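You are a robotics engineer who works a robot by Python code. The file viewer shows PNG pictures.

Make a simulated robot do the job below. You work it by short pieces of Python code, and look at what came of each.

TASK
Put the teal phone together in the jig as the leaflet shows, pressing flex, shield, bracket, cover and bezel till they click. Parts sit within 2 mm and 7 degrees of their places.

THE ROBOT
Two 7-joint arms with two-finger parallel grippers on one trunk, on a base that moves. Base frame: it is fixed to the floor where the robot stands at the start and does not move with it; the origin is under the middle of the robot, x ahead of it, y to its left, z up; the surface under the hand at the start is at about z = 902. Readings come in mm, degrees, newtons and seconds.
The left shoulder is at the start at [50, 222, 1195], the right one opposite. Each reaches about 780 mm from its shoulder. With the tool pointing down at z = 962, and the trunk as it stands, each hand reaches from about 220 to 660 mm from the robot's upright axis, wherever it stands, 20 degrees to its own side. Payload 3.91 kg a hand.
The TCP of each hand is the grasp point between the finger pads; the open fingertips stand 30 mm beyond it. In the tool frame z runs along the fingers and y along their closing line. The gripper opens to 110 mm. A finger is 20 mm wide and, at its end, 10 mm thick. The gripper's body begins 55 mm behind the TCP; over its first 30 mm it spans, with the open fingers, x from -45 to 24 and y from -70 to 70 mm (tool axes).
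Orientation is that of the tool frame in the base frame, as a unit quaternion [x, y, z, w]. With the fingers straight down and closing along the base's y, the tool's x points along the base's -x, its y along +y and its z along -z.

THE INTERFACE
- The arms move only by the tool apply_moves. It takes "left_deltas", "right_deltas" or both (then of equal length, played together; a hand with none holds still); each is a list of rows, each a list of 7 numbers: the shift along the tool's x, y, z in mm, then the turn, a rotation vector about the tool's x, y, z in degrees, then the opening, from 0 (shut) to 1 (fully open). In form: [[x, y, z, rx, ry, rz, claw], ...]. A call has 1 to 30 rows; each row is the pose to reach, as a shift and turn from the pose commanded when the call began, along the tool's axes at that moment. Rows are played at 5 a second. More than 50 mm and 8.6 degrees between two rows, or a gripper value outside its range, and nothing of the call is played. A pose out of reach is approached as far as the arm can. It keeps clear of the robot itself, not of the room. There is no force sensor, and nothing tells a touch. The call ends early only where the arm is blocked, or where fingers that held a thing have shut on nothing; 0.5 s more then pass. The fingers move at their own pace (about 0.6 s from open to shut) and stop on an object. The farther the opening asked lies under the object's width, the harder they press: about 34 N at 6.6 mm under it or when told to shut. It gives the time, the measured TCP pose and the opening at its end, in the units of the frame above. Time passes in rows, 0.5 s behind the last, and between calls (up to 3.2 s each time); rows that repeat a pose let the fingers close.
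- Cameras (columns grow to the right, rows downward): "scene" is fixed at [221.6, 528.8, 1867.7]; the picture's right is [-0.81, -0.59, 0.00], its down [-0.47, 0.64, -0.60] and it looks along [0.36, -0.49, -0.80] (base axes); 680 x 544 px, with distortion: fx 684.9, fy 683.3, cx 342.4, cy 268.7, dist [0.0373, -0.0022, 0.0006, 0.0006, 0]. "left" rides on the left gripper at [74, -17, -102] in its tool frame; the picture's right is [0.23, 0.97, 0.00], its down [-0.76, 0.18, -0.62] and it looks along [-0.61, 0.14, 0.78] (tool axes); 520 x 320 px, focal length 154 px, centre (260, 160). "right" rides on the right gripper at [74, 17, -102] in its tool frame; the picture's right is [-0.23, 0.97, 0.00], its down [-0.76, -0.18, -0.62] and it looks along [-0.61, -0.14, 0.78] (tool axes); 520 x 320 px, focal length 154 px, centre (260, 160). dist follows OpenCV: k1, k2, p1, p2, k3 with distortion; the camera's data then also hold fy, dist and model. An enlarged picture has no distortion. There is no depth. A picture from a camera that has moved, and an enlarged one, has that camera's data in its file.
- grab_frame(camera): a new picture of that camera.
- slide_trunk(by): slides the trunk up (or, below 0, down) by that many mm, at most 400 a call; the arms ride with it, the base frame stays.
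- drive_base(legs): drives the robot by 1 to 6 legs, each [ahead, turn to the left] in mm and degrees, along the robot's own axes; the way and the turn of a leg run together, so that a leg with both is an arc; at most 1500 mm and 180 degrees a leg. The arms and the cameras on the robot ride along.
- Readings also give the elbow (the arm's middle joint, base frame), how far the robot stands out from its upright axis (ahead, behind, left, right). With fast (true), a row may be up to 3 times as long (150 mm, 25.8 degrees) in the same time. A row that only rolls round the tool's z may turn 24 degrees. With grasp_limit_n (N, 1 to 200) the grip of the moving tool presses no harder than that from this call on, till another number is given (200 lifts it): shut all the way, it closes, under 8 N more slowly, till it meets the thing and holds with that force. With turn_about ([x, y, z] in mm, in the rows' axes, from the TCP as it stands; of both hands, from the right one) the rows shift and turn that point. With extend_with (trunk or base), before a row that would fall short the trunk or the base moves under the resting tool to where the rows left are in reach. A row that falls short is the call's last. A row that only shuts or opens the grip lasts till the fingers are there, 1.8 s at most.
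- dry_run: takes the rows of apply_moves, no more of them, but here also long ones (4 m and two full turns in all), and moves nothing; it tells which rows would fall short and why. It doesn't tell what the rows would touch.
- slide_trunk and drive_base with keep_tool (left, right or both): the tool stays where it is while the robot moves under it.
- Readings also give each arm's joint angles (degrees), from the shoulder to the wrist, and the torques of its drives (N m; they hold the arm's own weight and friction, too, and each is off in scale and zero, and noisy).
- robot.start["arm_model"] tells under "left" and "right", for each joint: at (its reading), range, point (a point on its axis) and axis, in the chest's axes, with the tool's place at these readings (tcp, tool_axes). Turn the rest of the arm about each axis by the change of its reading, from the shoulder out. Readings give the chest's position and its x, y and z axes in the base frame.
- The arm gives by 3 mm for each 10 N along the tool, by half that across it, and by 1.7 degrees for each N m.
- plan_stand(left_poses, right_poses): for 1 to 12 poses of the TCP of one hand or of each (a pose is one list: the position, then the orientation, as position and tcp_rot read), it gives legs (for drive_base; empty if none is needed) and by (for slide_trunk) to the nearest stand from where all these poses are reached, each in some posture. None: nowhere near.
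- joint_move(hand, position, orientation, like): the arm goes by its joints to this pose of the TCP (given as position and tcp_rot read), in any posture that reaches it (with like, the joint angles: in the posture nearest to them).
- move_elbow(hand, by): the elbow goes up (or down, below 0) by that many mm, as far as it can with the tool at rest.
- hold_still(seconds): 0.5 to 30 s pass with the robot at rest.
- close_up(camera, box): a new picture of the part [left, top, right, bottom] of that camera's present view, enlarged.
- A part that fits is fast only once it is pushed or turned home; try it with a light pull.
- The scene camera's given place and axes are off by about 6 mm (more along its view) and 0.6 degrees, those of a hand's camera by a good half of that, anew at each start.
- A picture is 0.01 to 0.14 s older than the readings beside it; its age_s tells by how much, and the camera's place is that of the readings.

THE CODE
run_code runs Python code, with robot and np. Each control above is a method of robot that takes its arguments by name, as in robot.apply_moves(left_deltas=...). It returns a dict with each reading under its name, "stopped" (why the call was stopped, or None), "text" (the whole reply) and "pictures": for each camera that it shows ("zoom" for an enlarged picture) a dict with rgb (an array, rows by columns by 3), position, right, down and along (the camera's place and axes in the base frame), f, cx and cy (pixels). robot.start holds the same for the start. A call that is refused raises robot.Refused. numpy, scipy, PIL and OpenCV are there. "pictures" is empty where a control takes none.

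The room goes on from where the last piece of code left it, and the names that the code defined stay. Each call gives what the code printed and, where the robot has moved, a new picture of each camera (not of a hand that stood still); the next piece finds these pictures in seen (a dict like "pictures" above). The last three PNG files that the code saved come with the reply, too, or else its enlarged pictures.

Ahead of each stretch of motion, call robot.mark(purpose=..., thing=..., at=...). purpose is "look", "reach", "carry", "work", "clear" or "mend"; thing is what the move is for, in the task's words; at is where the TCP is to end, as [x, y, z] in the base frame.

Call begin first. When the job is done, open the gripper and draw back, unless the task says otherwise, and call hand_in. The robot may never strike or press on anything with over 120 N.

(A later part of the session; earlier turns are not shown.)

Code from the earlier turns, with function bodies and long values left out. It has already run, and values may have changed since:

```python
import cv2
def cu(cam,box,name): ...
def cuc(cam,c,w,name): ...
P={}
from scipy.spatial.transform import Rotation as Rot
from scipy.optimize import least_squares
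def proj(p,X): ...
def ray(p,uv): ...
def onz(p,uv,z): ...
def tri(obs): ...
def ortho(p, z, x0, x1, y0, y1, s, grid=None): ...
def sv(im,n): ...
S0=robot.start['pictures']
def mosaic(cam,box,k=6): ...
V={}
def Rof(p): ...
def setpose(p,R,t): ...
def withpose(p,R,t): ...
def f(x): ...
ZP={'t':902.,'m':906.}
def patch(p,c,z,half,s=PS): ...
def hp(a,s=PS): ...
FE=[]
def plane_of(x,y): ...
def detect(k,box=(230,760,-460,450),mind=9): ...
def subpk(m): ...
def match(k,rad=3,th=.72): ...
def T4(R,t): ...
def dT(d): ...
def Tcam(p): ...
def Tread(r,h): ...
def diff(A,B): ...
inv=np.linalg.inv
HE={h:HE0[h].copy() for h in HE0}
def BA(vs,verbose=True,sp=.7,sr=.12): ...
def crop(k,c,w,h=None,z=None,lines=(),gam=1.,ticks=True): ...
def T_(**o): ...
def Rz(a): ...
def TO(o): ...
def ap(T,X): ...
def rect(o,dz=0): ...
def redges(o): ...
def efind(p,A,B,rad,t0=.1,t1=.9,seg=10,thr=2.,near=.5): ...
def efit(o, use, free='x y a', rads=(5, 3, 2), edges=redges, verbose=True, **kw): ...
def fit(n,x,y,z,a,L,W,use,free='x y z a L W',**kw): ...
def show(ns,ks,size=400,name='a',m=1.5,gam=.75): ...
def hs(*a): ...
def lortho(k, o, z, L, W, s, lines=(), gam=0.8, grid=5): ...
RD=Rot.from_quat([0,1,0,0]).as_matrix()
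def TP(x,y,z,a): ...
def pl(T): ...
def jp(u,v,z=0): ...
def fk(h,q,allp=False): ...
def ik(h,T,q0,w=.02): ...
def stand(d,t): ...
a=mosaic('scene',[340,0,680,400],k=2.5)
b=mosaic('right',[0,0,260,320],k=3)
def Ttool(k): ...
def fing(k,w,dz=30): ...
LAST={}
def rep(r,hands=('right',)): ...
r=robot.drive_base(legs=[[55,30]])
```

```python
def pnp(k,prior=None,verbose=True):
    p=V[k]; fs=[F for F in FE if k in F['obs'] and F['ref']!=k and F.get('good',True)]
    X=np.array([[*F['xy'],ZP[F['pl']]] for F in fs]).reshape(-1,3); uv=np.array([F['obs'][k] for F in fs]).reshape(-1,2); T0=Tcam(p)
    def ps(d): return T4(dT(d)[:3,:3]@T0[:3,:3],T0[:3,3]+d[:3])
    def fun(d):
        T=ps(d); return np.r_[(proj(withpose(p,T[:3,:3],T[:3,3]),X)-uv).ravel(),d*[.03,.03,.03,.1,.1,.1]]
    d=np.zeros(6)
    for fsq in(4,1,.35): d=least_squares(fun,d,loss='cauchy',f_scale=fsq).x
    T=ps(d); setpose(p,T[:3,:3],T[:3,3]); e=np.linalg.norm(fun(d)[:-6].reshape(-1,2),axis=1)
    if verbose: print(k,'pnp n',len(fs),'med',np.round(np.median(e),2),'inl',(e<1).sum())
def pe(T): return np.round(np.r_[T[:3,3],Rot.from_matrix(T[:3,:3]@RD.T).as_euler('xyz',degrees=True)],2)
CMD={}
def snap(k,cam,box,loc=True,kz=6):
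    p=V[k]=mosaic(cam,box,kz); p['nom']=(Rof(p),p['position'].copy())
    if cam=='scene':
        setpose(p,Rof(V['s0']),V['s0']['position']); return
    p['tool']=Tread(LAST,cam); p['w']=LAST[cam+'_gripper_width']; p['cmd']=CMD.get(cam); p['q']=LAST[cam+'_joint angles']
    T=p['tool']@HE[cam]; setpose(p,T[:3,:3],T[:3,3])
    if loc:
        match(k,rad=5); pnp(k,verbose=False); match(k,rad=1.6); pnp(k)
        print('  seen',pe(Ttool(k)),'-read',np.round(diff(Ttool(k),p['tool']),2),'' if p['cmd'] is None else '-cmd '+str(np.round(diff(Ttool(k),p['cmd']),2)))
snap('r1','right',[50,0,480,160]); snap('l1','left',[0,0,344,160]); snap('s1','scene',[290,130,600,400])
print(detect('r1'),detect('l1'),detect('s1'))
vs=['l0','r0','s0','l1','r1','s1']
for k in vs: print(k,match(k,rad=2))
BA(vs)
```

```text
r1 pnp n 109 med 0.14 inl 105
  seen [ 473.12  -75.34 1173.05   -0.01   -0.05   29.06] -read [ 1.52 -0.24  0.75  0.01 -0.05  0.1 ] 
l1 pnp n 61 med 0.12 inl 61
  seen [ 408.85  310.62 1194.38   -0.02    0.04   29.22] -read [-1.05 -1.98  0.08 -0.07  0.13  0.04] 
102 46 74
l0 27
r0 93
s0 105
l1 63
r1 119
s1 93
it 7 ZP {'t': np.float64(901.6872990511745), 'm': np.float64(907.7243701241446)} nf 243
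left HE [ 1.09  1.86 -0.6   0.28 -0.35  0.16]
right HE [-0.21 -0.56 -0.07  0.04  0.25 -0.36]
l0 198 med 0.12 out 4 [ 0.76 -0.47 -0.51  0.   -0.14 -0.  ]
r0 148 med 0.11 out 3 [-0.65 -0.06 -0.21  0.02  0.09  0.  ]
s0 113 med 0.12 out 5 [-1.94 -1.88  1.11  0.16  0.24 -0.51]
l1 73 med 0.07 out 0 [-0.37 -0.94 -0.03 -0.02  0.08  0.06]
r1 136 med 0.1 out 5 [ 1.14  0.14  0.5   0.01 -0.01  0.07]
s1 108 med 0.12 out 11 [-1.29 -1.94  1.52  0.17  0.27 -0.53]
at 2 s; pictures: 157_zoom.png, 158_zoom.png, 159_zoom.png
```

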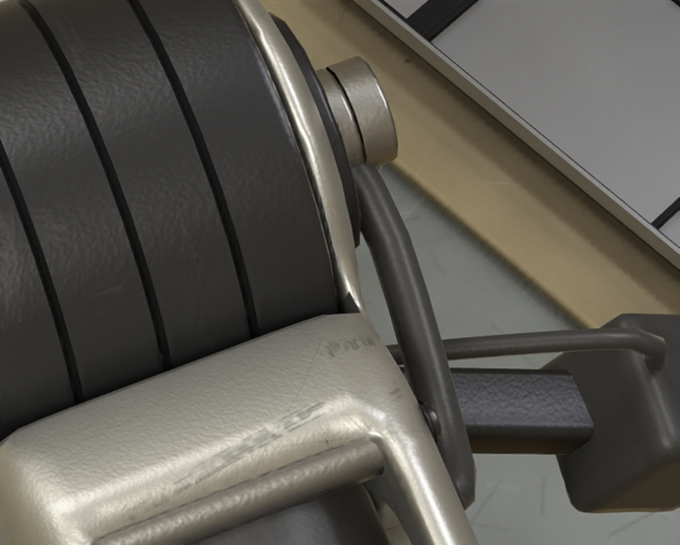

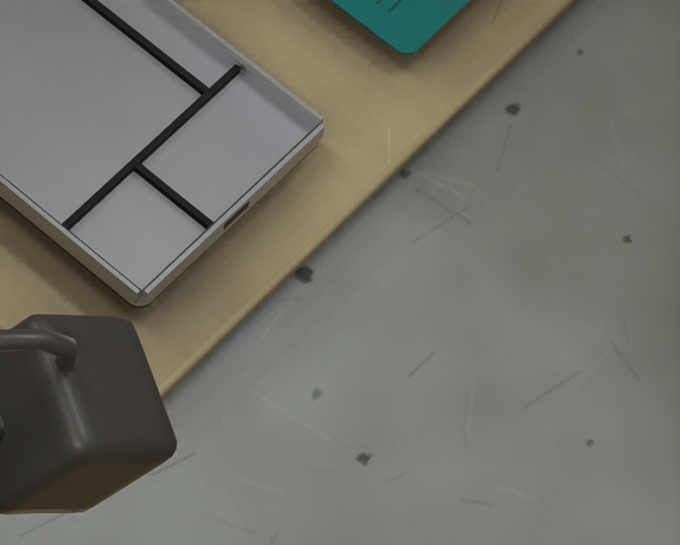

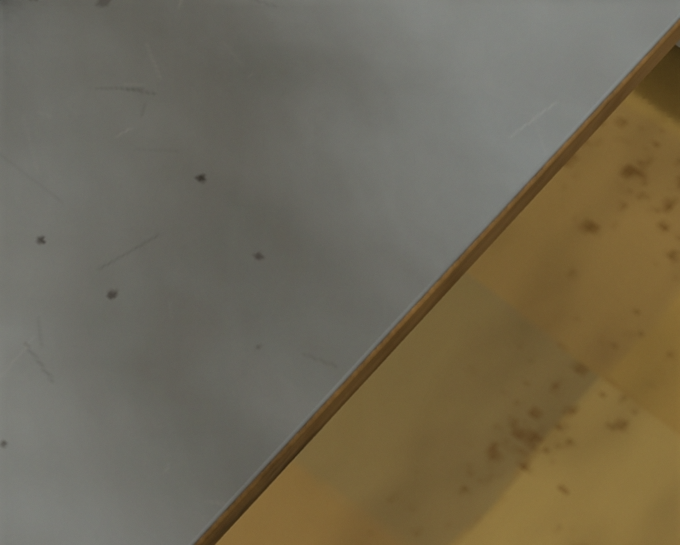

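```python
def tiny(): sv(np.zeros((8,8,3),np.uint8),'z')
def fedges_tool(w,hw=10.):
    E={}
    for s,n in((1,'p'),(-1,'m')):
        y=s*w/2
        E['t'+n]=np.array([[hw,y,30],[-hw,y,30.]]); E['f'+n]=np.array([[-hw,y,30],[-hw,y,-20.]]); E['n'+n]=np.array([[hw,y+s*.6,30],[hw,y+s*3.4,30]])
    return E
FED=[]
def fitfing(k,add=True,es=('tp','tm','fp','fm','np','nm'),rads=(14,4,2)):
    p=V[k]; h=p['cam']; T=Tcam(p)@inv(HE[h]); E=fedges_tool(p['w'])
    d=np.zeros(6)
    for rad in rads:
        D={e:efind(p,*ap(T@dT(d),E[e]),rad,near=.8) for e in es}
        def res(d):
            r=[]
            for e,q in D.items():
                a,b=proj(p,ap(T@dT(d),E[e])); t=(b-a)/np.linalg.norm(b-a); r.append((q-a)@[-t[1],t[0]])
            return r
        d=least_squares(lambda d:np.r_[np.concatenate(res(d)),d*[.02,.02,.02,.7,.7,.7]],d,loss='cauchy',f_scale=.3 if rad<3 else 1.5).x
    print(k,'finger shift',np.round(d,2),{e:(len(r),float(np.round(np.median(r),2)),float(np.round(r.std(),2))) for e,r in zip(D,res(d))})
    if add: FED.append((k,D))
    return d
V['r0']['w']=V['l0']['w']=110.
for k in['r0','r1','l0']: fitfing(k)
def path(T0,wps,w0,vmax=45,amax=8,ease=True,rmax=None):
    # wps: list of (T,width or None); rounded corners, eased speed. returns list of (T,w)
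    Ts=[T0]+[w[0] for w in wps]; ws=[w0]
    for w in wps: ws.append(ws[-1] if w[1] is None else w[1])
    rv=[np.zeros(3)]
    for a,b in zip(Ts,Ts[1:]): rv.append(Rot.from_matrix(b[:3,:3]@T0[:3,:3].T).as_rotvec())
    Q=np.array([np.r_[T[:3,3],np.degrees(r),w] for T,r,w in zip(Ts,rv,ws)])
    out=[]
    for i,(a,b) in enumerate(zip(Q,Q[1:])):
        v=wps[i][2] if len(wps[i])>2 else vmax
        n=max(1,int(np.ceil(max(np.linalg.norm((b-a)[:3])/v,np.linalg.norm((b-a)[3:6])/amax)-1e-6)))
        out+=[a+(b-a)*(j+1)/n for j in range(n)]
    return [(T4(Rot.from_rotvec(np.radians(q[3:6])).as_matrix()@T0[:3,:3],q[:3]),q[6]) for q in out]
def rows_of(h,pts):
    out=[]
    for T,w in pts:
        D=inv(CMD[h])@T; out.append([float(v) for v in np.r_[D[:3,3],np.degrees(Rot.from_matrix(D[:3,:3]).as_rotvec()),np.clip(w/110,0,1)]])
    return out
WC={'left':110.,'right':110.}
def play(h,pts,**kw):
    r=robot.apply_moves(**{h+'_deltas':rows_of(h,pts)},**kw)
    CMD[h]=pts[-1][0]; WC[h]=pts[-1][1]; rep(r,(h,)); print('  cmd',pe(CMD[h]),WC[h],'rows',len(pts))
    extra=[l for l in r['text'].split('\n') if not l.startswith(('clock','left_','right_','trunk','robot x','stands','chest'))]
    if extra: print('  !!',extra)
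    return r
def go(h,wps,**kw): return play(h,path(CMD[h],wps,WC[h]),**kw)
CMD['left']=Ttool('l1')
print(robot.dry_run(left_deltas=rows_of('left',path(CMD['left'],[(TP(440,465,1045,-15),None)],110)))['text'])
Tc=T4(Rz(29.05),[52.8,13.8,1195])
qf,e=ik('right',inv(Tc)@TP(513,-21,1020,-9.2),np.array([90,50,-90,110,-90,90,-90.])); print(qf,e)
tiny()
```

```text
r0 finger shift [ 1.07 -0.4  -2.38  0.01  0.04 -0.18] {'tp': (9, -0.06, 0.44), 'tm': (8, 0.02, 0.05), 'fp': (19, -0.0, 0.33), 'fm': (19, -0.05, 0.44), 'np': (1, -0.56, 0.0), 'nm': (1, 1.71, 0.0)}
numpy/_core/fromnumeric.py:3860: RuntimeWarning: Mean of empty slice.
  return _methods._mean(a, axis=axis, dtype=dtype,
numpy/_core/_methods.py:144: RuntimeWarning: invalid value encountered in scalar divide
  ret = ret.dtype.type(ret / rcount)
numpy/_core/_methods.py:222: RuntimeWarning: Degrees of freedom <= 0 for slice
  ret = _var(a, axis=axis, dtype=dtype, out=out, ddof=ddof,
numpy/_core/_methods.py:180: RuntimeWarning: invalid value encountered in divide
  arrmean = um.true_divide(arrmean, div, out=arrmean,
numpy/_core/_methods.py:214: RuntimeWarning: invalid value encountered in scalar divide
  ret = ret.dtype.type(ret / rcount)
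r1 finger shift [ 0.35 -0.14 -2.34  0.29  0.19 -0.31] {'tp': (9, 0.06, 0.12), 'tm': (8, 0.02, 0.11), 'fp': (14, 0.04, 0.94), 'fm': (0, nan, nan), 'np': (2, 4.07, 0.0), 'nm': (2, -0.02, 0.02)}
l0 finger shift [ 0.63 -0.33 -1.87  0.03 -0.04 -0.03] {'tp': (8, 0.01, 0.02), 'tm': (9, -0.07, 0.14), 'fp': (19, -0.01, 0.04), 'fm': (19, 0.02, 0.72), 'np': (2, 1.82, 0.76), 'nm': (2, -3.71, 0.03)}
left hand would fall short: row 5, 6 (row 5: joint 7 at its end (1 is at the shoulder); short by 9.0 mm and 2.0 degrees; another posture of the arm reaches the last pose; with extend_with the robot looks for a place from which the rows are in reach)
[ 91.622  62.837 -88.911 117.706 -88.159  91.898 -86.843] 0.00154130489426052
at 2 s; pictures: scene, z.png
```

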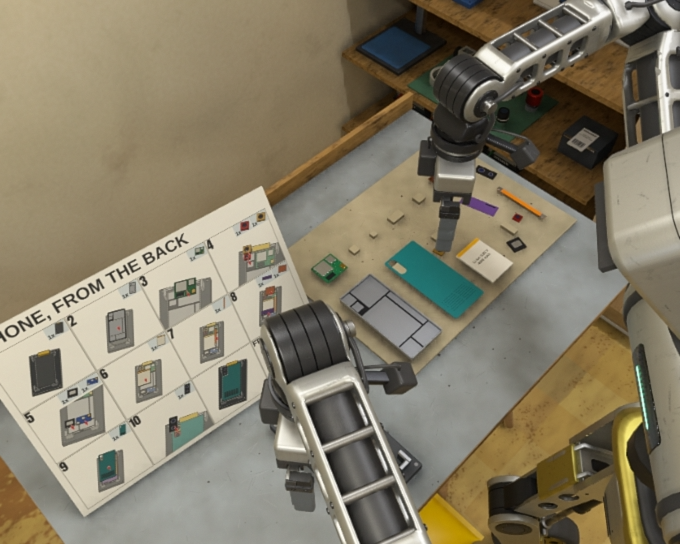

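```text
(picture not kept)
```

```python
import warnings; warnings.filterwarnings('ignore')
TL=TP(365,452,1045,2)
q=withpose(S0['left'],(TL@HE['left'])[:3,:3],(TL@HE['left'])[:3,3])
print(proj(q,[jp(u,v,z) for u in(-90,90) for v in(-45,45) for z in(926,950)]).round())
t=robot.dry_run(left_deltas=rows_of('left',path(CMD['left'],[(TL,None)],110)))['text']; print(t)
if 'short' not in t or 'no row' in t:
    robot.mark(purpose='clear',thing='jig',at=[365,452,1045])
    r=go('left',[(TL,None)])
tiny()
```

```text
[[ 15.  23.]
 [-17.  22.]
 [111.  63.]
 [ 94.  66.]
 [ 66. 148.]
 [ 51. 157.]
 [124. 164.]
 [115. 173.]]
every row is in reach
t 3.7 stopped None chest [53.0, 12.3, 1195.9]
left [366.4, 454.7, 1045.4] [0.   0.11 2.06] w 110.1 q [99.9, 45.1, -96.8, 89.8, -83.0, 90.5, -162.8] tq [13.04, -0.89, 6.93, -2.02, -0.07, 0.09, -0.14]
  cmd [ 365.  452. 1045.    0.    0.    2.] 110.0 rows 5
  !! ["left joints allow a turn about the tool's z of: [10.0, -340.0]"]
at 4 s; pictures: scene, left, z.png
```

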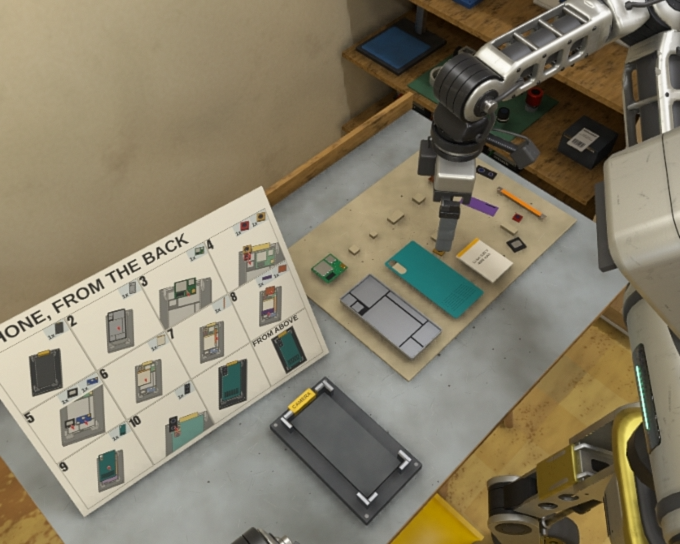

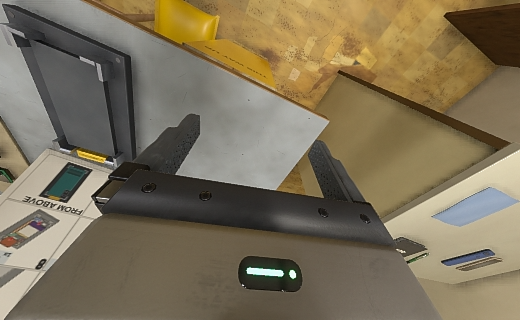

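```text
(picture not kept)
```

```python
snap('l2','left',[0,0,344,210]); snap('s2','scene',[150,330,480,544])
robot.mark(purpose='reach',thing='phone frame',at=[513,-21,1030])
Th=TP(513,-21,1030,-9.2)
r=robot.joint_move(hand='right',position=pl(Th)[:3],orientation=pl(Th)[3:],like=[float(v) for v in qf])
CMD['right']=Th; rep(r); print(r['text'])
snap('r2','right',[0,0,520,190])
print(detect('l2'),detect('s2'),detect('r2'))
vs=['l0','r0','s0','l1','r1','s1','l2','s2','r2']
for k in vs: print(k,match(k,rad=2),end='; ')
BA(vs)
sv(cv2.resize(V['r2']['rgb'],None,fx=.5,fy=.5,interpolation=cv2.INTER_AREA),'a')
```

```text
l2 pnp n 25 med 0.16 inl 24
  seen [ 366.19  454.96 1044.99    0.12    0.17    2.13] -read [-0.21  0.26 -0.41  0.12  0.06  0.06] -cmd [ 1.19  2.96 -0.01  0.12  0.18  0.13]
t 7.4 stopped None chest [52.6, 12.5, 1197.6]
right [513.4, -21.1, 1029.8] [-0.23 -0.02 -9.29] w 110.0 q [89.3, 62.5, -84.6, 117.4, -88.2, 94.5, -86.6] tq [9.74, 0.61, 6.31, -0.04, -0.14, -0.12, -0.03]
clock: 7.4
left_position: [366.6, 454.8, 1045.5]
left_tcp_rot: [-0.018, 1.0, 0.0, -0.002]
left_gripper_width: 110.1
left_joint angles: [99.7, 45.2, -96.9, 89.9, -83.1, 90.2, -162.9]
left_joint torques: [12.34, -0.4, 6.58, -1.27, -0.21, -0.07, -0.11]
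left_elbow: [84.8, 510.4, 1234.2]
right_position: [513.4, -21.1, 1029.8]
right_tcp_rot: [0.081, 0.997, -0.002, 0.0]
right_gripper_width: 110.0
right_joint angles: [89.3, 62.5, -84.6, 117.4, -88.2, 94.5, -86.6]
right_joint torques: [9.74, 0.61, 6.31, -0.04, -0.14, -0.12, -0.03]
right_elbow: [464.9, -304.0, 1199.0]
trunk travel left (down, up): [-437.0, 45.0]
robot x, y, heading: [53.0, 15.6, 28.9]
stands out: [539.0, 293.0, 485.0, 540.0]
chest position: [52.6, 12.5, 1197.6]
chest axes: [[0.8733, 0.4871, -0.0001], [-0.4871, 0.8733, -0.0001], [0.0, 0.0001, 1.0]]
r2 pnp n 73 med 0.17 inl 67
  seen [ 513.62  -19.65 1029.01   -0.15   -0.09   -9.32] -read [ 0.22  1.45 -0.79  0.06 -0.08 -0.03] -cmd [ 0.62  1.35 -0.99 -0.16 -0.06 -0.12]
68 30 17
l0 36; r0 96; s0 111; l1 66; r1 124; s1 97; l2 27; s2 86; r2 80; it 30 ZP {'t': np.float64(902.0213441108355), 'm': np.float64(907.980616986928)} nf 273
left HE [ 1.84  1.3  -0.43  0.23 -0.33  0.22]
right HE [ 0.73 -0.14  0.37  0.01  0.25 -0.28]
l0 214 med 0.13 out 7 [ 0.78 -0.44 -0.66 -0.03 -0.15 -0.02]
r0 155 med 0.12 out 3 [-0.66 -0.19 -0.11  0.    0.1   0.  ]
s0 119 med 0.15 out 7 [-1.46 -2.9  -0.06  0.16  0.26 -0.59]
l1 77 med 0.11 out 0 [-0.33 -0.93 -0.02 -0.02  0.06  0.04]
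r1 143 med 0.11 out 5 [ 1.21  0.03  0.62 -0.01 -0.02  0.07]
s1 112 med 0.13 out 11 [-0.89 -2.91  0.2   0.17  0.28 -0.61]
l2 31 med 0.17 out 2 [ 0.33 -0.07 -0.15  0.09  0.05  0.05]
s2 93 med 0.13 out 2 [-1.84 -2.64 -0.25  0.15  0.23 -0.6 ]
r2 85 med 0.11 out 7 [ 0.11  0.47 -0.43  0.04 -0.07 -0.03]
at 7 s; pictures: scene, right, a.png
```

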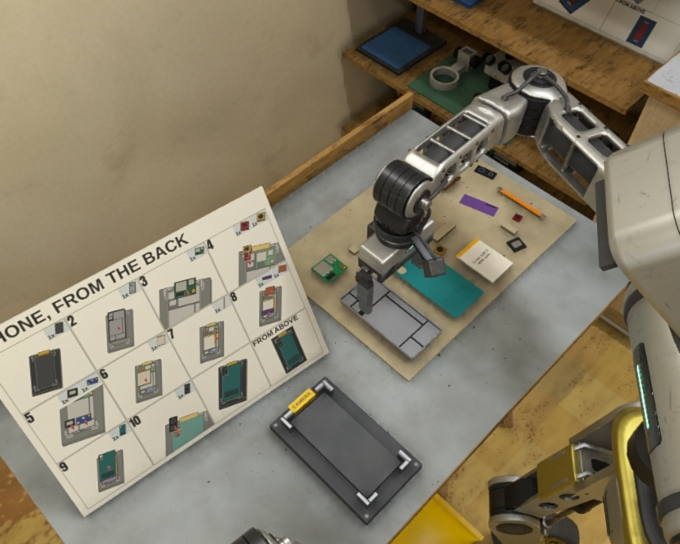

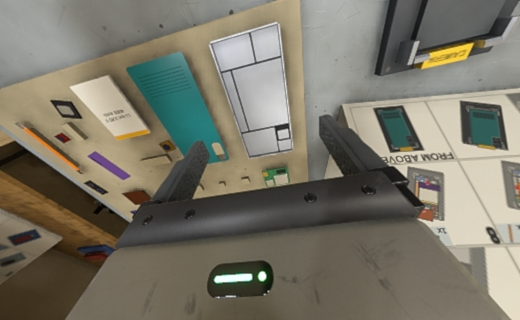

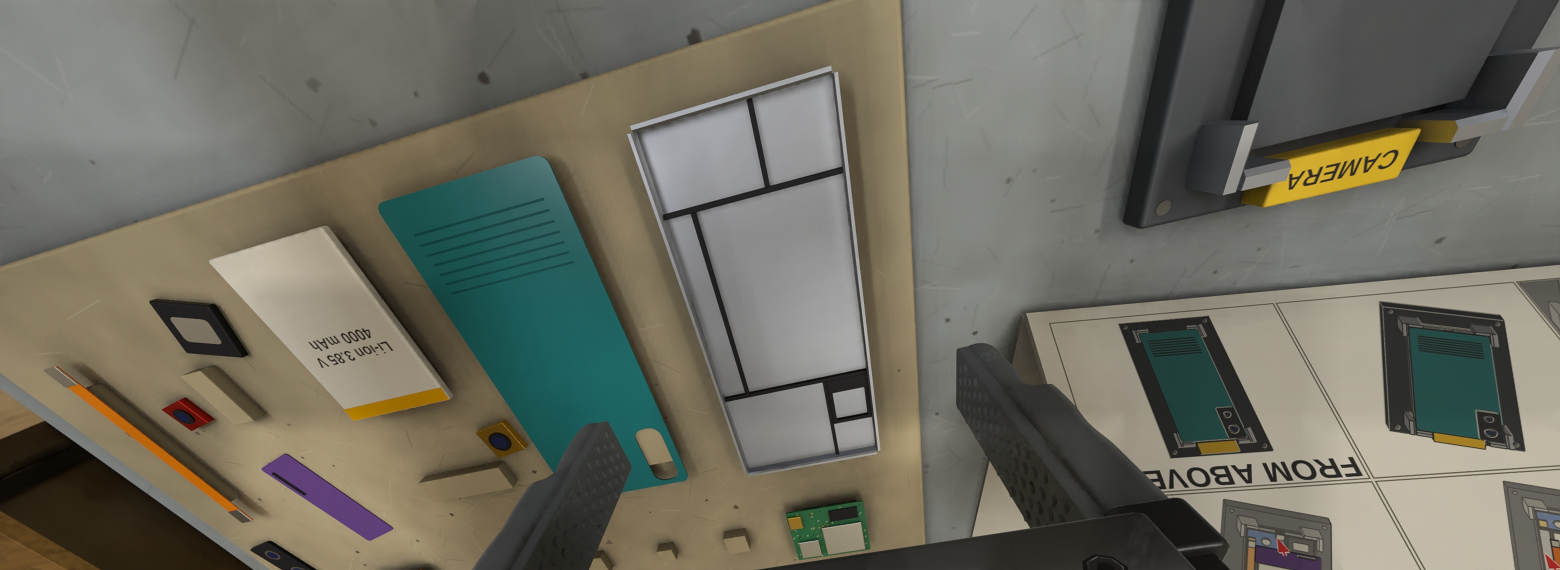

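```python
FR=dict(x=513,y=-21.4,z=924.1,a=-9.2,L=161,W=75,hr=3.4,hf=5.4,A0=-52,A1=-50,B0=32,B1=34,C0=6.3,C1=8.3,D0=-24.3,D1=-22.3,E0=14.3,E1=16.3,Y=59,r0=41.3,r1=57,s0=18.3,s1=34)
def frspec(o):
    l,w=o['L']/2,o['W']/2
    # name:(axis const, value, from, to, outward sign)
    return dict(A0=('u',o['A0'],-32,4,-1),A0b=('u',o['A0'],11,32,-1),A1=('u',o['A1'],-19,32,1),B0=('u',o['B0'],-19,32,-1),B1=('u',o['B1'],-32,12,1),
     C0=('v',o['C0'],-75,-55,-1),C1=('v',o['C1'],-75,-55,1),D0=('v',o['D0'],-47,29,-1),D1=('v',o['D1'],-47,29,1),E0=('v',o['E0'],37,75,-1),E1=('v',o['E1'],62,76,1),
     Y=('u',o['Y'],18,33,1),r0=('u',o['r0'],20,32,1),r1=('u',o['r1'],20,32,-1),s0=('v',o['s0'],44,55,1),s1=('v',o['s1'],44,55,-1),
     F=('u',l,-34,34,1),N=('u',-l,-34,34,-1),L=('v',w,-77,77,1),R=('v',-w,-77,77,-1))
def fredges(o):
    E={}; T=TO(o)
    for n,(ax,c,a,b,s) in frspec(o).items():
        for sfx,z in((('',0),) if n in 'FNLR' else (('t',-o['hr']),('f',-o['hf']))):
            E[n+sfx]=ap(T,[[c,a,z],[c,b,z]] if ax=='u' else [[a,c,z],[b,c,z]])
    return E
def fruse(o,k,only=None,skip=()):
    c=ap(inv(TO(o)),V[k]['position']); u=[]
    for n,(ax,v,a,b,s) in frspec(o).items():
        if n in skip or (only and n not in only): continue
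        m=(c[0 if ax=='u' else 1]-v)*s/c[2]
        if n in 'FNLR':
            if m<-.02: u.append((n,.02,.98))
        else: u.append((n+('f' if m>0 else 't'),.02,.98))
    return u
allf='x y z a L W hr hf A0 A1 B0 B1 C0 C1 D0 D1 E0 E1 Y r0 r1 s0 s1'
FR=efit(FR,{k:fruse(FR,k) for k in['l0','r1','s1','r2']},'x y z a',rads=(4,3),edges=fredges,verbose=False,near=.9)
FR=efit(FR,{**{k:fruse(FR,k) for k in['l0','r1','s1','r2']},'r0':fruse(FR,'r0',only=['A0','A1','A0b','C0','C1','L','D0','D1'])},allf,rads=(3,2,1.5),edges=fredges,near=.9)
def jedges(o):
    E={}; T=TO(o); l,w=o['L']/2,o['W']/2
    for su,nu in((1,'F'),(-1,'N')):
        for sw,nw in((1,'L'),(-1,'R')):
            n=nu+nw; S=np.array([su,sw,1])
            for m,(a,b) in dict(so=([l-o['ls'],w+o['t'],0],[l+o['t'],w+o['t'],0]),si=([l-o['ls'],w+o['c'],0],[l+o['t'],w+o['c'],0]),eo=([l+o['t'],w-o['ls'],0],[l+o['t'],w,0]),ei=([l+o['c'],w-o['ls'],0],[l+o['c'],w,0]),
                                se=([l-o['ls'],w+o['c'],0],[l-o['ls'],w+o['t'],0]),ee=([l+o['c'],w-o['ls'],0],[l+o['t'],w-o['ls'],0]),ej=([l+o['c'],w,0],[l+o['t'],w,0])).items():
                E[n+m]=ap(T,np.array([a,b])*S)
    return E
JG=dict(x=445.05,y=203,z=938,a=-9.35,L=162.5,W=76.6,t=6,c=2,ls=14)
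JG=efit(JG,{k:list(jedges(JG)) for k in['l0','l1','s2','l2']},'x y z a L W t c ls',rads=(4,2,1.5),edges=jedges,verbose=False); print(JG)
sv(hs(crop('r2',(1620,820),330,lines=list(fredges(FR).values()),gam=.8),crop('l2',(520,860),450,lines=list(jedges(JG).values()),gam=.7)),'a')
```

```text
{'x': 511.71, 'y': -21.26, 'z': 924.31, 'a': -9.3, 'L': 160.57, 'W': 74.67, 'hr': 2.99, 'hf': 5.11, 'A0': -52.53, 'A1': -50.63, 'B0': 31.38, 'B1': 33.17, 'C0': 6.69, 'C1': 8.61, 'D0': -24.23, 'D1': -22.35, 'E0': 14.7, 'E1': 16.58, 'Y': 58.14, 'r0': 40.15, 'r1': 56.34, 's0': 18.58, 's1': 34.67}
    l0.A0f:10/0.0/0.0 l0.A0bf:5/0.0/0.0 l0.A1t:14/-0.0/0.0 l0.B0f:12/-0.1/0.1 l0.B1t:11/0.1/0.1 l0.C0t:6/0.2/0.2 l0.C1f:6/0.1/0.1 l0.D0t:19/0.2/0.2 l0.D1f:19/0.1/0.1 l0.E0t:7/0.1/0.1 l0.E1f:2/0.1/0.1 l0.Yt:3/0.1/0.1 l0.r0t:2/0.1/0.1 l0.r1f:2/-0.1/0.1 l0.s0f:2/0.1/0.1 l0.s1t:2/0.2/0.2 l0.F:11/-0.1/0.1 l0.R:38/0.1/0.1 r1.A0f:9/0.1/0.1 r1.A0bf:5/0.1/0.1 r1.A1t:13/-0.3/0.3 r1.B0f:11/0.1/0.1 r1.B1t:10/-0.2/0.2 r1.C0f:6/-0.2/0.2 r1.C1t:6/0.3/0.3 r1.D0f:20/-0.2/0.2 r1.D1t:20/0.3/0.3 r1.E0f:8/-0.3/0.3 r1.E1t:2/0.2/0.2 r1.Yt:3/-0.2/0.2 r1.r0t:2/-0.1/0.1 r1.r1f:2/0.2/0.2 r1.s0t:2/0.2/0.2 r1.s1f:2/-0.3/0.3 r1.F:14/-0.0/0.0 r1.L:38/0.1/0.1 s1.A0f:11/-0.0/0.0 s1.A0bf:6/0.0/0.0 s1.A1t:16/0.2/0.2 s1.B0f:15/0.3/0.3 s1.B1t:13/0.8/0.8 s1.C0t:6/0.0/0.0 s1.C1f:6/-0.1/0.1 s1.D0t:25/0.1/0.1 s1.D1f:25/-0.2/0.2 s1.E0t:12/0.0/0.0 s1.E1f:4/-0.2/0.2 s1.Yt:4/0.8/0.8 s1.r0t:3/0.9/0.9 s1.r1f:3/0.2/0.2 s1.s0f:3/-0.1/0.1 s1.s1t:3/0.1/0.1 s1.F:20/0.4/0.4 s1.R:40/-0.0/0.1 r2.A0f:17/-0.0/0.0 r2.A0bf:10/-0.1/0.1 r2.A1t:25/0.0/0.0 r2.B0f:19/-0.2/0.2 r2.B1t:16/-0.1/0.1 r2.C0t:12/0.0/0.0 r2.C1f:12/-0.1/0.1 r2.D0t:33/-0.0/0.0 r2.D1f:33/-0.0/0.0 r2.E0t:11/-0.0/0.0 r2.E1f:4/0.1/0.1 r2.Yt:5/-0.1/0.1 r2.r0t:4/-0.1/0.1 r2.r1f:4/-0.2/0.2 r2.s0t:3/-0.0/0.0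 r2.s1f:3/-0.1/0.1 r2.F:23/-0.1/0.1 r2.N:37/-0.0/0.0 r2.L:40/-0.0/0.1 r2.R:40/0.0/0.0 r0.A0f:8/0.2/0.2 r0.A0bf:5/0.2/0.2 r0.A1t:12/-0.1/0.1 r0.C0f:5/-0.2/0.2 r0.C1t:5/0.1/0.1 r0.D0f:13/-0.2/0.2 r0.D1t:14/0.2/0.2 r0.L:33/-0.1/0.2
{'x': 444.0722766694733, 'y': 203.39444910863654, 'z': 937.9699792549574, 'a': -9.477173124571458, 'L': 162.45563796254717, 'W': 77.01215711976747, 't': 5.988639737800578, 'c': 1.8693879854387818, 'ls': 14.127691610852295}
at 7 s; pictures: a.png
```

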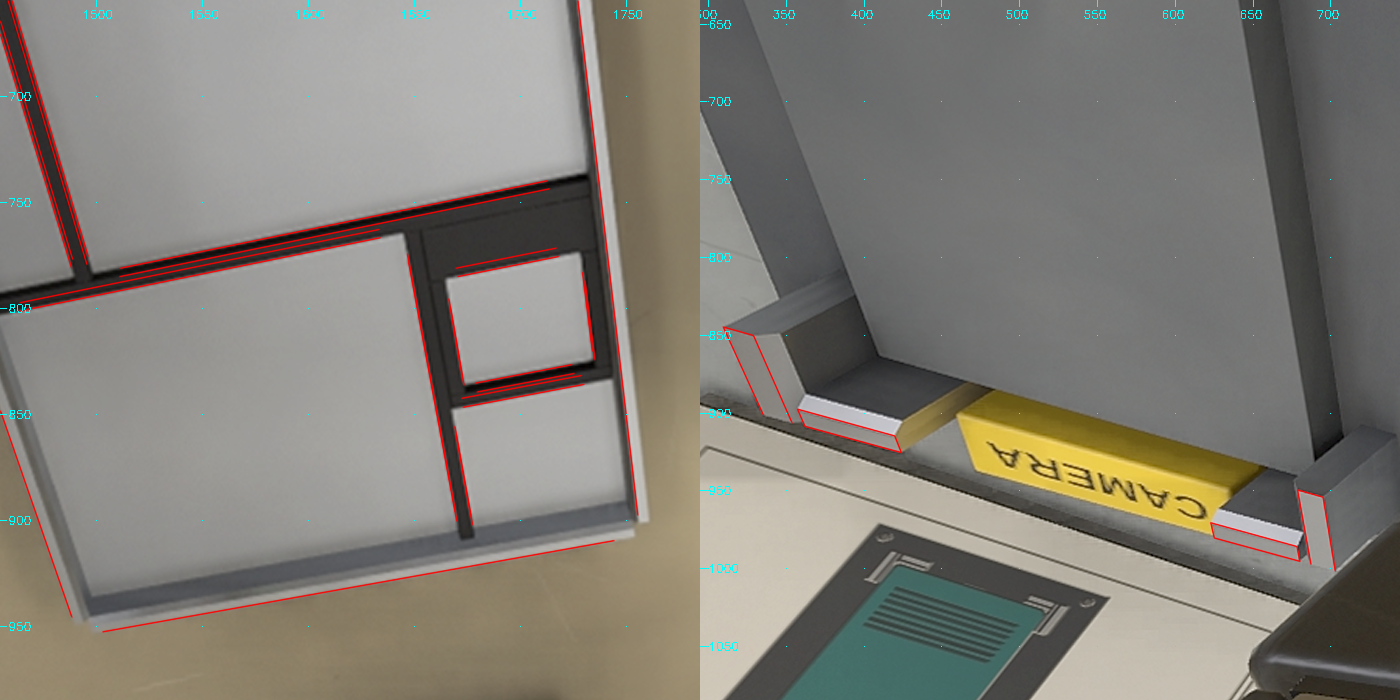

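```python
o=dict(FR); du,dv=-.65,.65
o['x'],o['y']=ap(TO(FR),[du,dv,0])[:2]; o['L']=161.9; o['W']=76
for n in 'A0 A1 B0 B1 Y r0 r1'.split(): o[n]-=du
for n in 'C0 C1 D0 D1 E0 E1 s0 s1'.split(): o[n]-=dv
FR=efit(o,{**{k:fruse(o,k) for k in['l0','r1','r2']},'r0':fruse(o,'r0',only=['A0','A1','A0b','C0','C1','L','D0','D1'])},allf,rads=(2,1.5),edges=fredges,near=.9)
def rimlines(o):
    return [(rect({**o,'L':o['L']-2*d,'W':o['W']-2*d},-z),c) for d,z,c in((0,0,(255,0,0)),(2,o['hf'],(0,255,0)))]
sv(hs(crop('r2',(1720,870),110,lines=rimlines(FR),gam=1.2),crop('r2',(1510,920),110,lines=rimlines(FR),gam=1.2)),'a')
sv(hs(crop('r2',(1650,170),110,lines=rimlines(FR),gam=1.2),crop('r2',(1290,280),110,lines=rimlines(FR),gam=1.2)),'b')
T_(l2=(492,887),s0=(394,1643)); fitfing('r2')
```

```text
{'x': 511.16, 'y': -20.49, 'z': 924.29, 'a': -9.3, 'L': 161.86, 'W': 76.03, 'hr': 3.09, 'hf': 4.93, 'A0': -51.88, 'A1': -49.95, 'B0': 31.94, 'B1': 33.88, 'C0': 6.01, 'C1': 7.95, 'D0': -24.93, 'D1': -23.0, 'E0': 14.03, 'E1': 15.89, 'Y': 58.86, 'r0': 40.87, 'r1': 56.88, 's0': 17.9, 's1': 33.99}
    l0.A0f:10/-0.0/0.0 l0.A0bf:5/-0.0/0.0 l0.A1t:14/0.0/0.0 l0.B0f:12/0.0/0.0 l0.B1t:11/0.1/0.1 l0.C0t:6/0.2/0.2 l0.C1f:6/0.1/0.1 l0.D0t:19/0.2/0.2 l0.D1f:19/0.0/0.0 l0.E0t:7/0.2/0.2 l0.E1f:2/-0.0/0.0 l0.Yt:3/0.1/0.1 l0.r0t:2/0.1/0.1 l0.r1f:2/0.0/0.0 l0.s0f:2/-0.0/0.0 l0.s1t:2/0.2/0.2 l0.F:11/-0.1/0.1 l0.R:39/0.0/0.1 r1.A0f:9/0.1/0.1 r1.A0bf:5/0.1/0.1 r1.A1t:13/-0.3/0.3 r1.B0f:11/0.3/0.3 r1.B1t:10/-0.2/0.2 r1.C0f:6/-0.1/0.1 r1.C1t:6/0.2/0.2 r1.D0f:20/-0.1/0.1 r1.D1t:20/0.3/0.3 r1.E0f:8/-0.2/0.2 r1.E1t:2/0.1/0.1 r1.Yt:3/-0.2/0.2 r1.r0t:2/-0.1/0.1 r1.r1f:2/0.3/0.3 r1.s0t:2/0.1/0.1 r1.s1f:2/-0.2/0.2 r1.F:14/0.1/0.1 r1.L:38/-0.0/0.0 r2.A0f:17/-0.0/0.0 r2.A0bf:10/-0.0/0.0 r2.A1t:25/0.0/0.0 r2.B0f:19/-0.1/0.1 r2.B1t:16/0.0/0.0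 r2.C0t:12/-0.0/0.0 r2.C1f:12/-0.0/0.0 r2.D0t:33/-0.0/0.0 r2.D1f:33/-0.1/0.1 r2.E0t:11/-0.0/0.0 r2.E1f:4/-0.0/0.0 r2.Yt:5/0.0/0.0 r2.r0t:4/0.0/0.0 r2.r1f:4/-0.1/0.1 r2.s0t:3/-0.0/0.0 r2.s1f:3/-0.0/0.0 r2.F:23/0.0/0.0 r2.N:38/-0.0/0.0 r2.L:40/0.0/0.0 r2.R:40/-0.0/0.0 r0.A0f:8/0.1/0.1 r0.A0bf:5/0.1/0.1 r0.A1t:12/-0.0/0.0 r0.C0f:5/0.1/0.1 r0.C1t:5/-0.1/0.1 r0.D0f:14/0.0/0.0 r0.D1t:14/0.0/0.0 r0.L:33/0.0/0.1
[527.24 163.44 916.35] [0.94 0.94]
r2 finger shift [ 1.99  0.03 -1.95  0.01 -0.05 -0.04] {'tp': (9, -0.0, 0.07), 'tm': (8, 0.0, 0.04), 'fp': (19, -0.02, 0.37), 'fm': (19, -0.01, 0.17), 'np': (2, 3.35, 0.04), 'nm': (0, nan, nan)}
at 7 s; pictures: a.png, b.png
```

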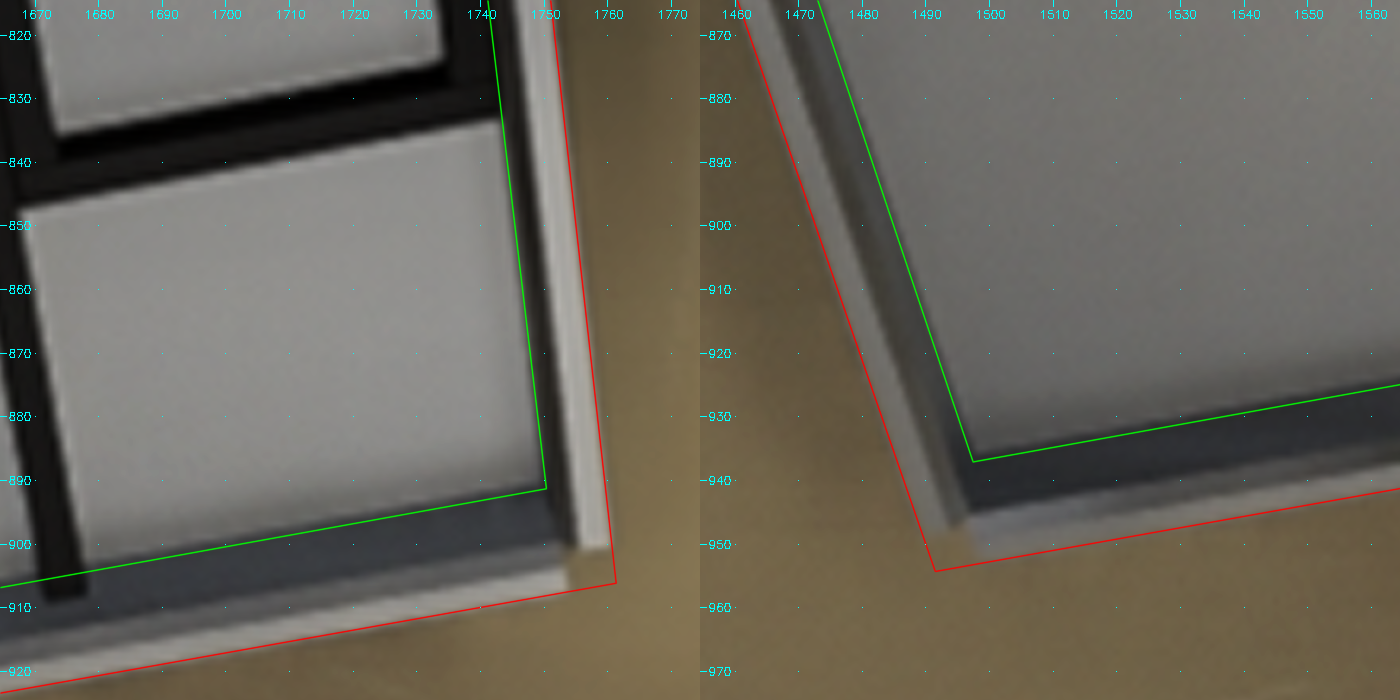

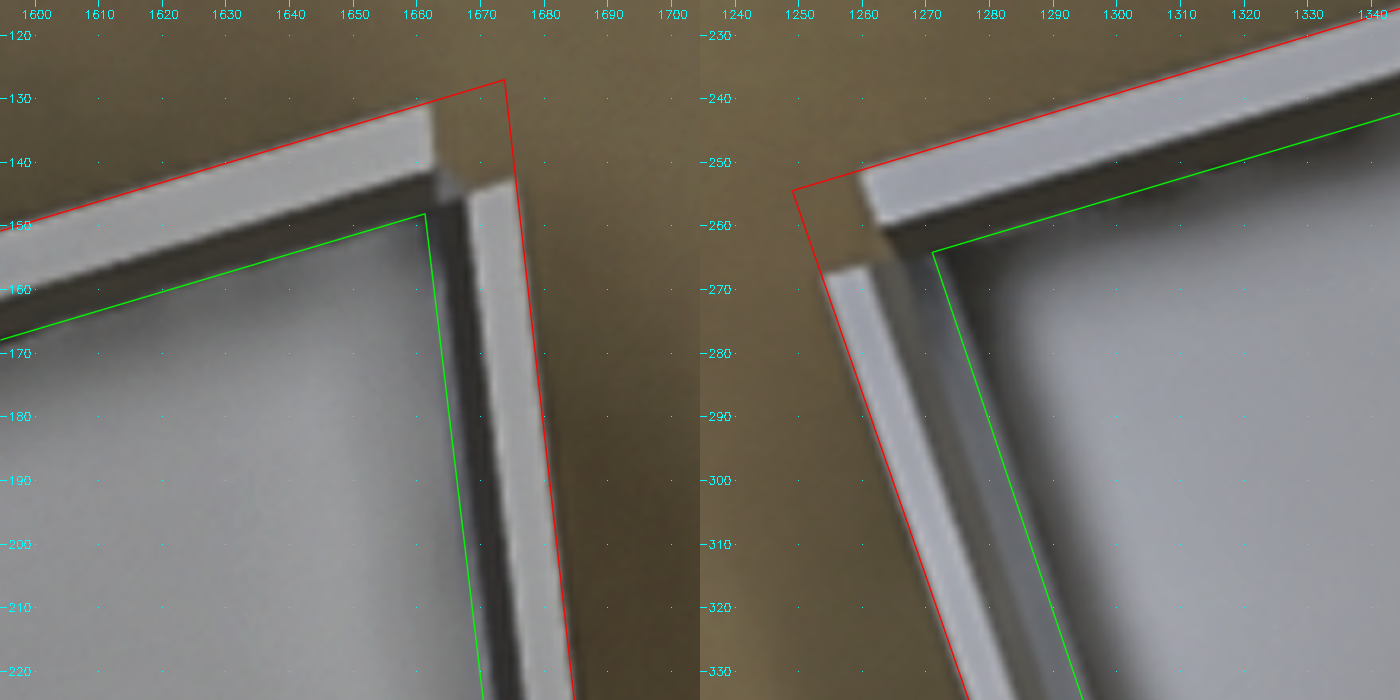

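```python
FR.update(L=162,W=76,hr=3.1,hf=4.9,A0=-52,A1=-50,B0=32,B1=34,C0=6,C1=8,D0=-25,D1=-23,E0=14,E1=16,Y=59,r0=41,r1=57,s0=18,s1=34)
def path(T0,wps,w0,vmax=44,amax=7.8,acc=18,rc=35):
    Ts=[T0]+[w[0] for w in wps]; ws=[w0]
    for w in wps: ws.append(ws[-1] if w[1] is None else w[1])
    Q=np.array([np.r_[T[:3,3],np.degrees(Rot.from_matrix(T[:3,:3]@T0[:3,:3].T).as_rotvec()),w,0] for T,w in zip(Ts,ws)])
    vc=[w[2] if len(w)>2 else vmax for w in wps]
    def ln(d): return np.maximum(np.linalg.norm(d[...,:3],axis=-1),np.linalg.norm(d[...,3:6],axis=-1)*vmax/amax)
    Ls=ln(np.diff(Q,axis=0))+1e-6; D=[]; cur=Q[0].copy()
    for i in range(len(wps)):
        r=0 if i==len(wps)-1 else min(rc,Ls[i]*.45,Ls[i+1]*.45)
        a=Q[i+1]+(Q[i]-Q[i+1])*r/Ls[i]; t=np.linspace(0,1,120)[:,None]
        s=cur+(a-cur)*t; s[:,7]=vc[i]; D.append(s)
        if r:
            b=Q[i+1]+(Q[i+2]-Q[i+1])*r/Ls[i+1]; s=(1-t)**2*a+2*t*(1-t)*Q[i+1]+t*t*b; s[:,7]=np.where(t[:,0]<.5,vc[i],vc[i+1]); D.append(s); cur=b
    D=np.concatenate(D); ds=ln(np.diff(D,axis=0))+1e-9; v=D[:,7].copy(); v[0]=v[-1]=0
    for i in range(1,len(v)): v[i]=min(v[i],np.sqrt(v[i-1]**2+2*acc*ds[i-1]))
    for i in range(len(v)-2,-1,-1): v[i]=min(v[i],np.sqrt(v[i+1]**2+2*acc*.7*ds[i]))
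    t=np.r_[0,np.cumsum(2*ds/(v[1:]+v[:-1]+1e-9))]; n=max(1,int(np.ceil(t[-1])))
    out=np.stack([np.interp(np.arange(1,n+1)/n*t[-1],t,D[:,j]) for j in range(7)],1)
    return [(T4(Rot.from_rotvec(np.radians(q[3:6])).as_matrix()@T0[:3,:3],q[:3]),q[6]) for q in out]
def off(k):
    # command-minus-seen offset, as measured in view k
    return diff(V[k]['cmd'],Ttool(k))
def addo(T,d): return T4(dT(d)[:3,:3]@T[:3,:3],T[:3,3]+d[:3])
def up(T,dz): return T4(T[:3,:3],T[:3,3]+[0,0,dz])
def mark(p,th,T): robot.mark(purpose=p,thing=th,at=[float(round(v,1)) for v in T[:3,3]])
OFF=off('r2'); print(OFF)
Tg=addo(TP(FR['x'],FR['y'],945,FR['a']),OFF)
mark('reach','phone frame',Tg)
r=go('right',[(Tg,90)])
snap('r3','right',[85,0,430,160])
print(detect('r3')); fitfing('r3')
def small(k,n='a',s=.5): sv(cv2.resize(V[k]['rgb'],None,fx=s,fy=s,interpolation=cv2.INTER_AREA),n)
small('r3')
```

```text
[-0.511 -0.369  0.63   0.188  0.049  0.122]
t 8.8 stopped None chest [52.6, 12.4, 1197.6]
right [512.5, -20.2, 945.4] [-0.23 -0.02 -9.29] w 91.4 q [79.2, 62.2, -89.5, 116.8, -98.6, 84.3, -86.6] tq [9.07, 0.85, 6.53, 0.32, -0.09, -0.03, 0.04]
  cmd [510.65 -20.85 945.63   0.18   0.08  -9.18] 90.0 rows 5
  !! ["right joints allow a turn about the tool's z of: [260.0, -80.0]"]
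r3 pnp n 12 med 0.36 inl 11
  seen [510.75 -21.37 946.08  -0.16  -0.17  -9.36] -read [-1.75 -1.17  0.68  0.04 -0.16 -0.07] -cmd [ 0.1  -0.51  0.45 -0.37 -0.19 -0.18]
3
r3 finger shift [ 1.56  0.59 -2.58  0.61 -0.21  0.22] {'tp': (9, 0.02, 0.14), 'tm': (8, -0.02, 0.16), 'fp': (12, -0.26, 0.79), 'fm': (1, 1.63, 0.0), 'np': (2, 0.19, 0.01), 'nm': (2, 0.05, 0.02)}
at 9 s; pictures: scene, right, a.png
```

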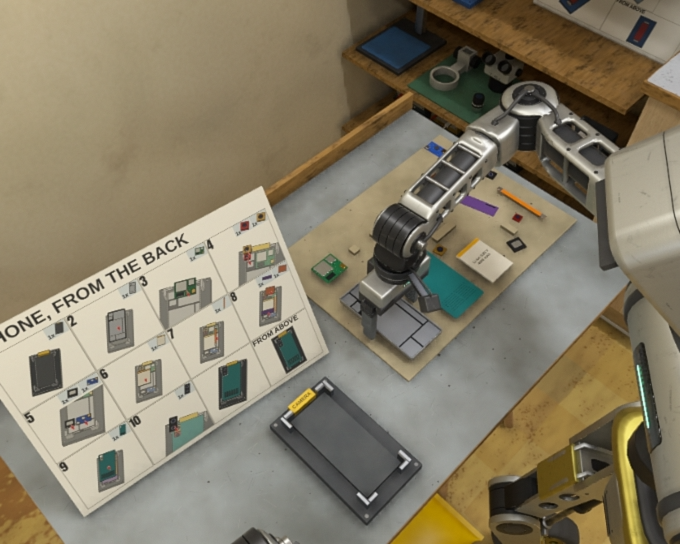

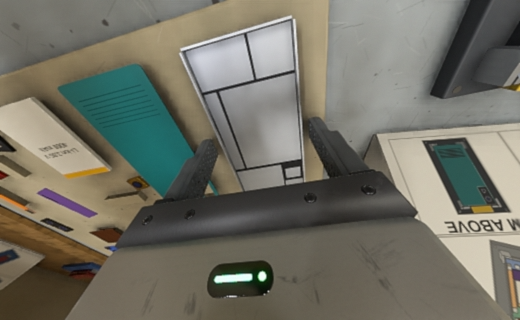

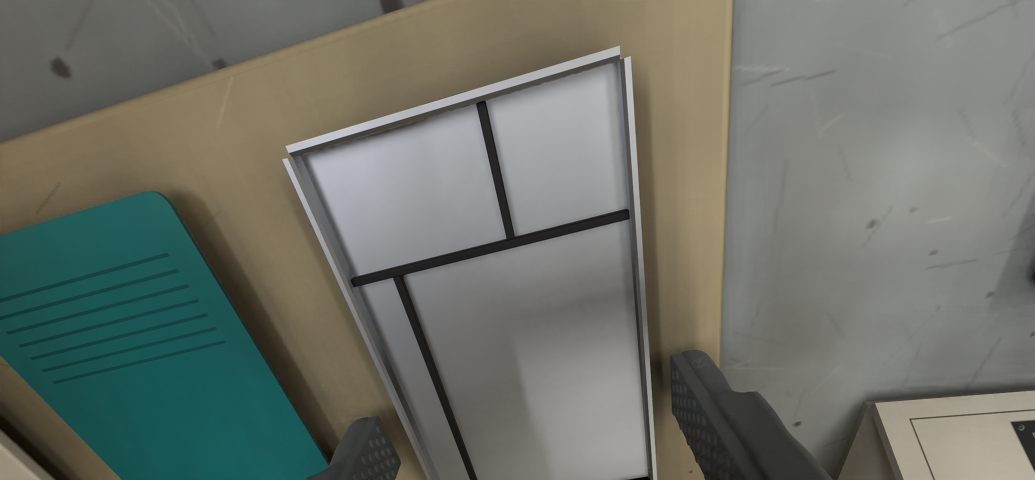

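```python
def loc(k,edges,rads=(4,2),verbose=True,usef=True,**kw):
    # edges: list of (A,B,t0,t1) fixed in the world
    p=V[k]; fs=[F for F in FE if k in F['obs'] and F['ref']!=k and F.get('good',True)] if usef else []
    X=np.array([[*F['xy'],ZP[F['pl']]] for F in fs]).reshape(-1,3); uv=np.array([F['obs'][k] for F in fs]).reshape(-1,2)
    for rad in rads:
        T0=Tcam(p); D=[(np.array(e[:2]),efind(p,e[0],e[1],rad,*e[2:],seg=30,**kw)) for e in edges]; D=[d for d in D if len(d[1])]
        def ps(d): return T4(dT(d)[:3,:3]@T0[:3,:3],T0[:3,3]+d[:3])
        def fun(d,split=False):
            T=ps(d); q=withpose(p,T[:3,:3],T[:3,3]); r=[(proj(q,X)-uv).ravel()]
            for AB,pts in D:
                a,b=proj(q,AB); t=(b-a)/np.linalg.norm(b-a); r.append((pts-a)@[-t[1],t[0]])
            return r if split else np.r_[np.concatenate(r),d*[.03,.03,.03,.2,.2,.2]]
        d=least_squares(fun,np.zeros(6),loss='cauchy',f_scale=.3 if rad==rads[-1] else 1).x
        r=fun(d,True); T=ps(d); setpose(p,T[:3,:3],T[:3,3])
    if verbose:
        print(k,'loc feat',len(fs),np.round(np.median(np.abs(r[0])),2),'edges',' '.join(f'{np.median(x):.1f}' for x in r[1:]))
        if 'tool' in p: print('  seen',pe(Ttool(k)),'-read',np.round(diff(Ttool(k),p['tool']),2),'' if p.get('cmd') is None else '-cmd '+str(np.round(diff(Ttool(k),p['cmd']),2)))
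def fr_world(o,k,**kw):
    E=fredges(o); return [(*E[n],a,b) for n,a,b in fruse(o,k,**kw)]
RB=[0,0,515,210]
snap('r3b','right',RB); loc('r3b',fr_world(FR,'r3b',skip=['F']),near=.9)
def tipfit(k,verbose=True):
    # lines of the two pads' tip edges, as y/depth slopes in the tool frame
    p=V[k]; h=p['cam']; T=Ttool(k); out=[]
    for s in(1,-1):
        y=s*(p['w']/2)*1.012
        for rad in(10,2.5):
            q=efind(p,*ap(T,[[8,y,30],[-8,y,30]]),rad,0,1,near=.8)
            c=withpose(p,HE[h][:3,:3],HE[h][:3,3]); Y=onz(c,q,30); y=np.median(Y[:,1])
        out.append(y); p['tip%d'%s]=q
        if verbose: print(k,'w',p['w'],'pad',s,'y',round(y,2),'sd',np.round(Y[:,1].std(),2),end=' | ')
    print('gap',round(out[0]-out[1],2),'mid',round((out[0]+out[1])/2,2)); return out
for k in['r0','r1','r2','r3b']: tipfit(k)
sv(hs(crop('r3b',ap(Ttool('r3b'),[0,-48,25]),260,lines=fing('r3b',91.4),gam=.6),crop('r3b',ap(Ttool('r3b'),[0,48,25]),260,lines=fing('r3b',91.4),gam=.6)),'a')
```

```text
r3b pnp n 33 med 0.31 inl 28
  seen [511.03 -21.42 946.    -0.13  -0.01  -9.26] -read [-1.47 -1.22  0.6   0.09 -0.01  0.03] -cmd [ 0.38 -0.56  0.37 -0.32 -0.04 -0.08]
r3b loc feat 33 0.31 edges -0.2 -0.2 0.1 -0.9 -0.1 0.0 0.2 -0.1 -0.5 0.0 0.5 0.1 0.0 -1.0 0.4 0.3 0.2 0.0 0.1
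  seen [510.93 -21.37 946.04  -0.15  -0.09  -9.27] -read [-1.57 -1.17  0.64  0.07 -0.08  0.02] -cmd [ 0.29 -0.51  0.41 -0.35 -0.11 -0.09]
r0 w 110.0 pad 1 y 55.59 sd 0.02 | r0 w 110.0 pad -1 y -56.06 sd 0.0 | gap 111.65 mid -0.24
r1 w 110.0 pad 1 y 55.59 sd 0.01 | r1 w 110.0 pad -1 y -56.08 sd 0.01 | gap 111.67 mid -0.24
r2 w 110.0 pad 1 y 55.6 sd 0.01 | r2 w 110.0 pad -1 y -56.06 sd 0.0 | gap 111.65 mid -0.23
r3b w 91.4 pad 1 y 46.42 sd 0.01 | r3b w 91.4 pad -1 y -46.9 sd 0.02 | gap 93.33 mid -0.24
at 9 s; pictures: a.png
```

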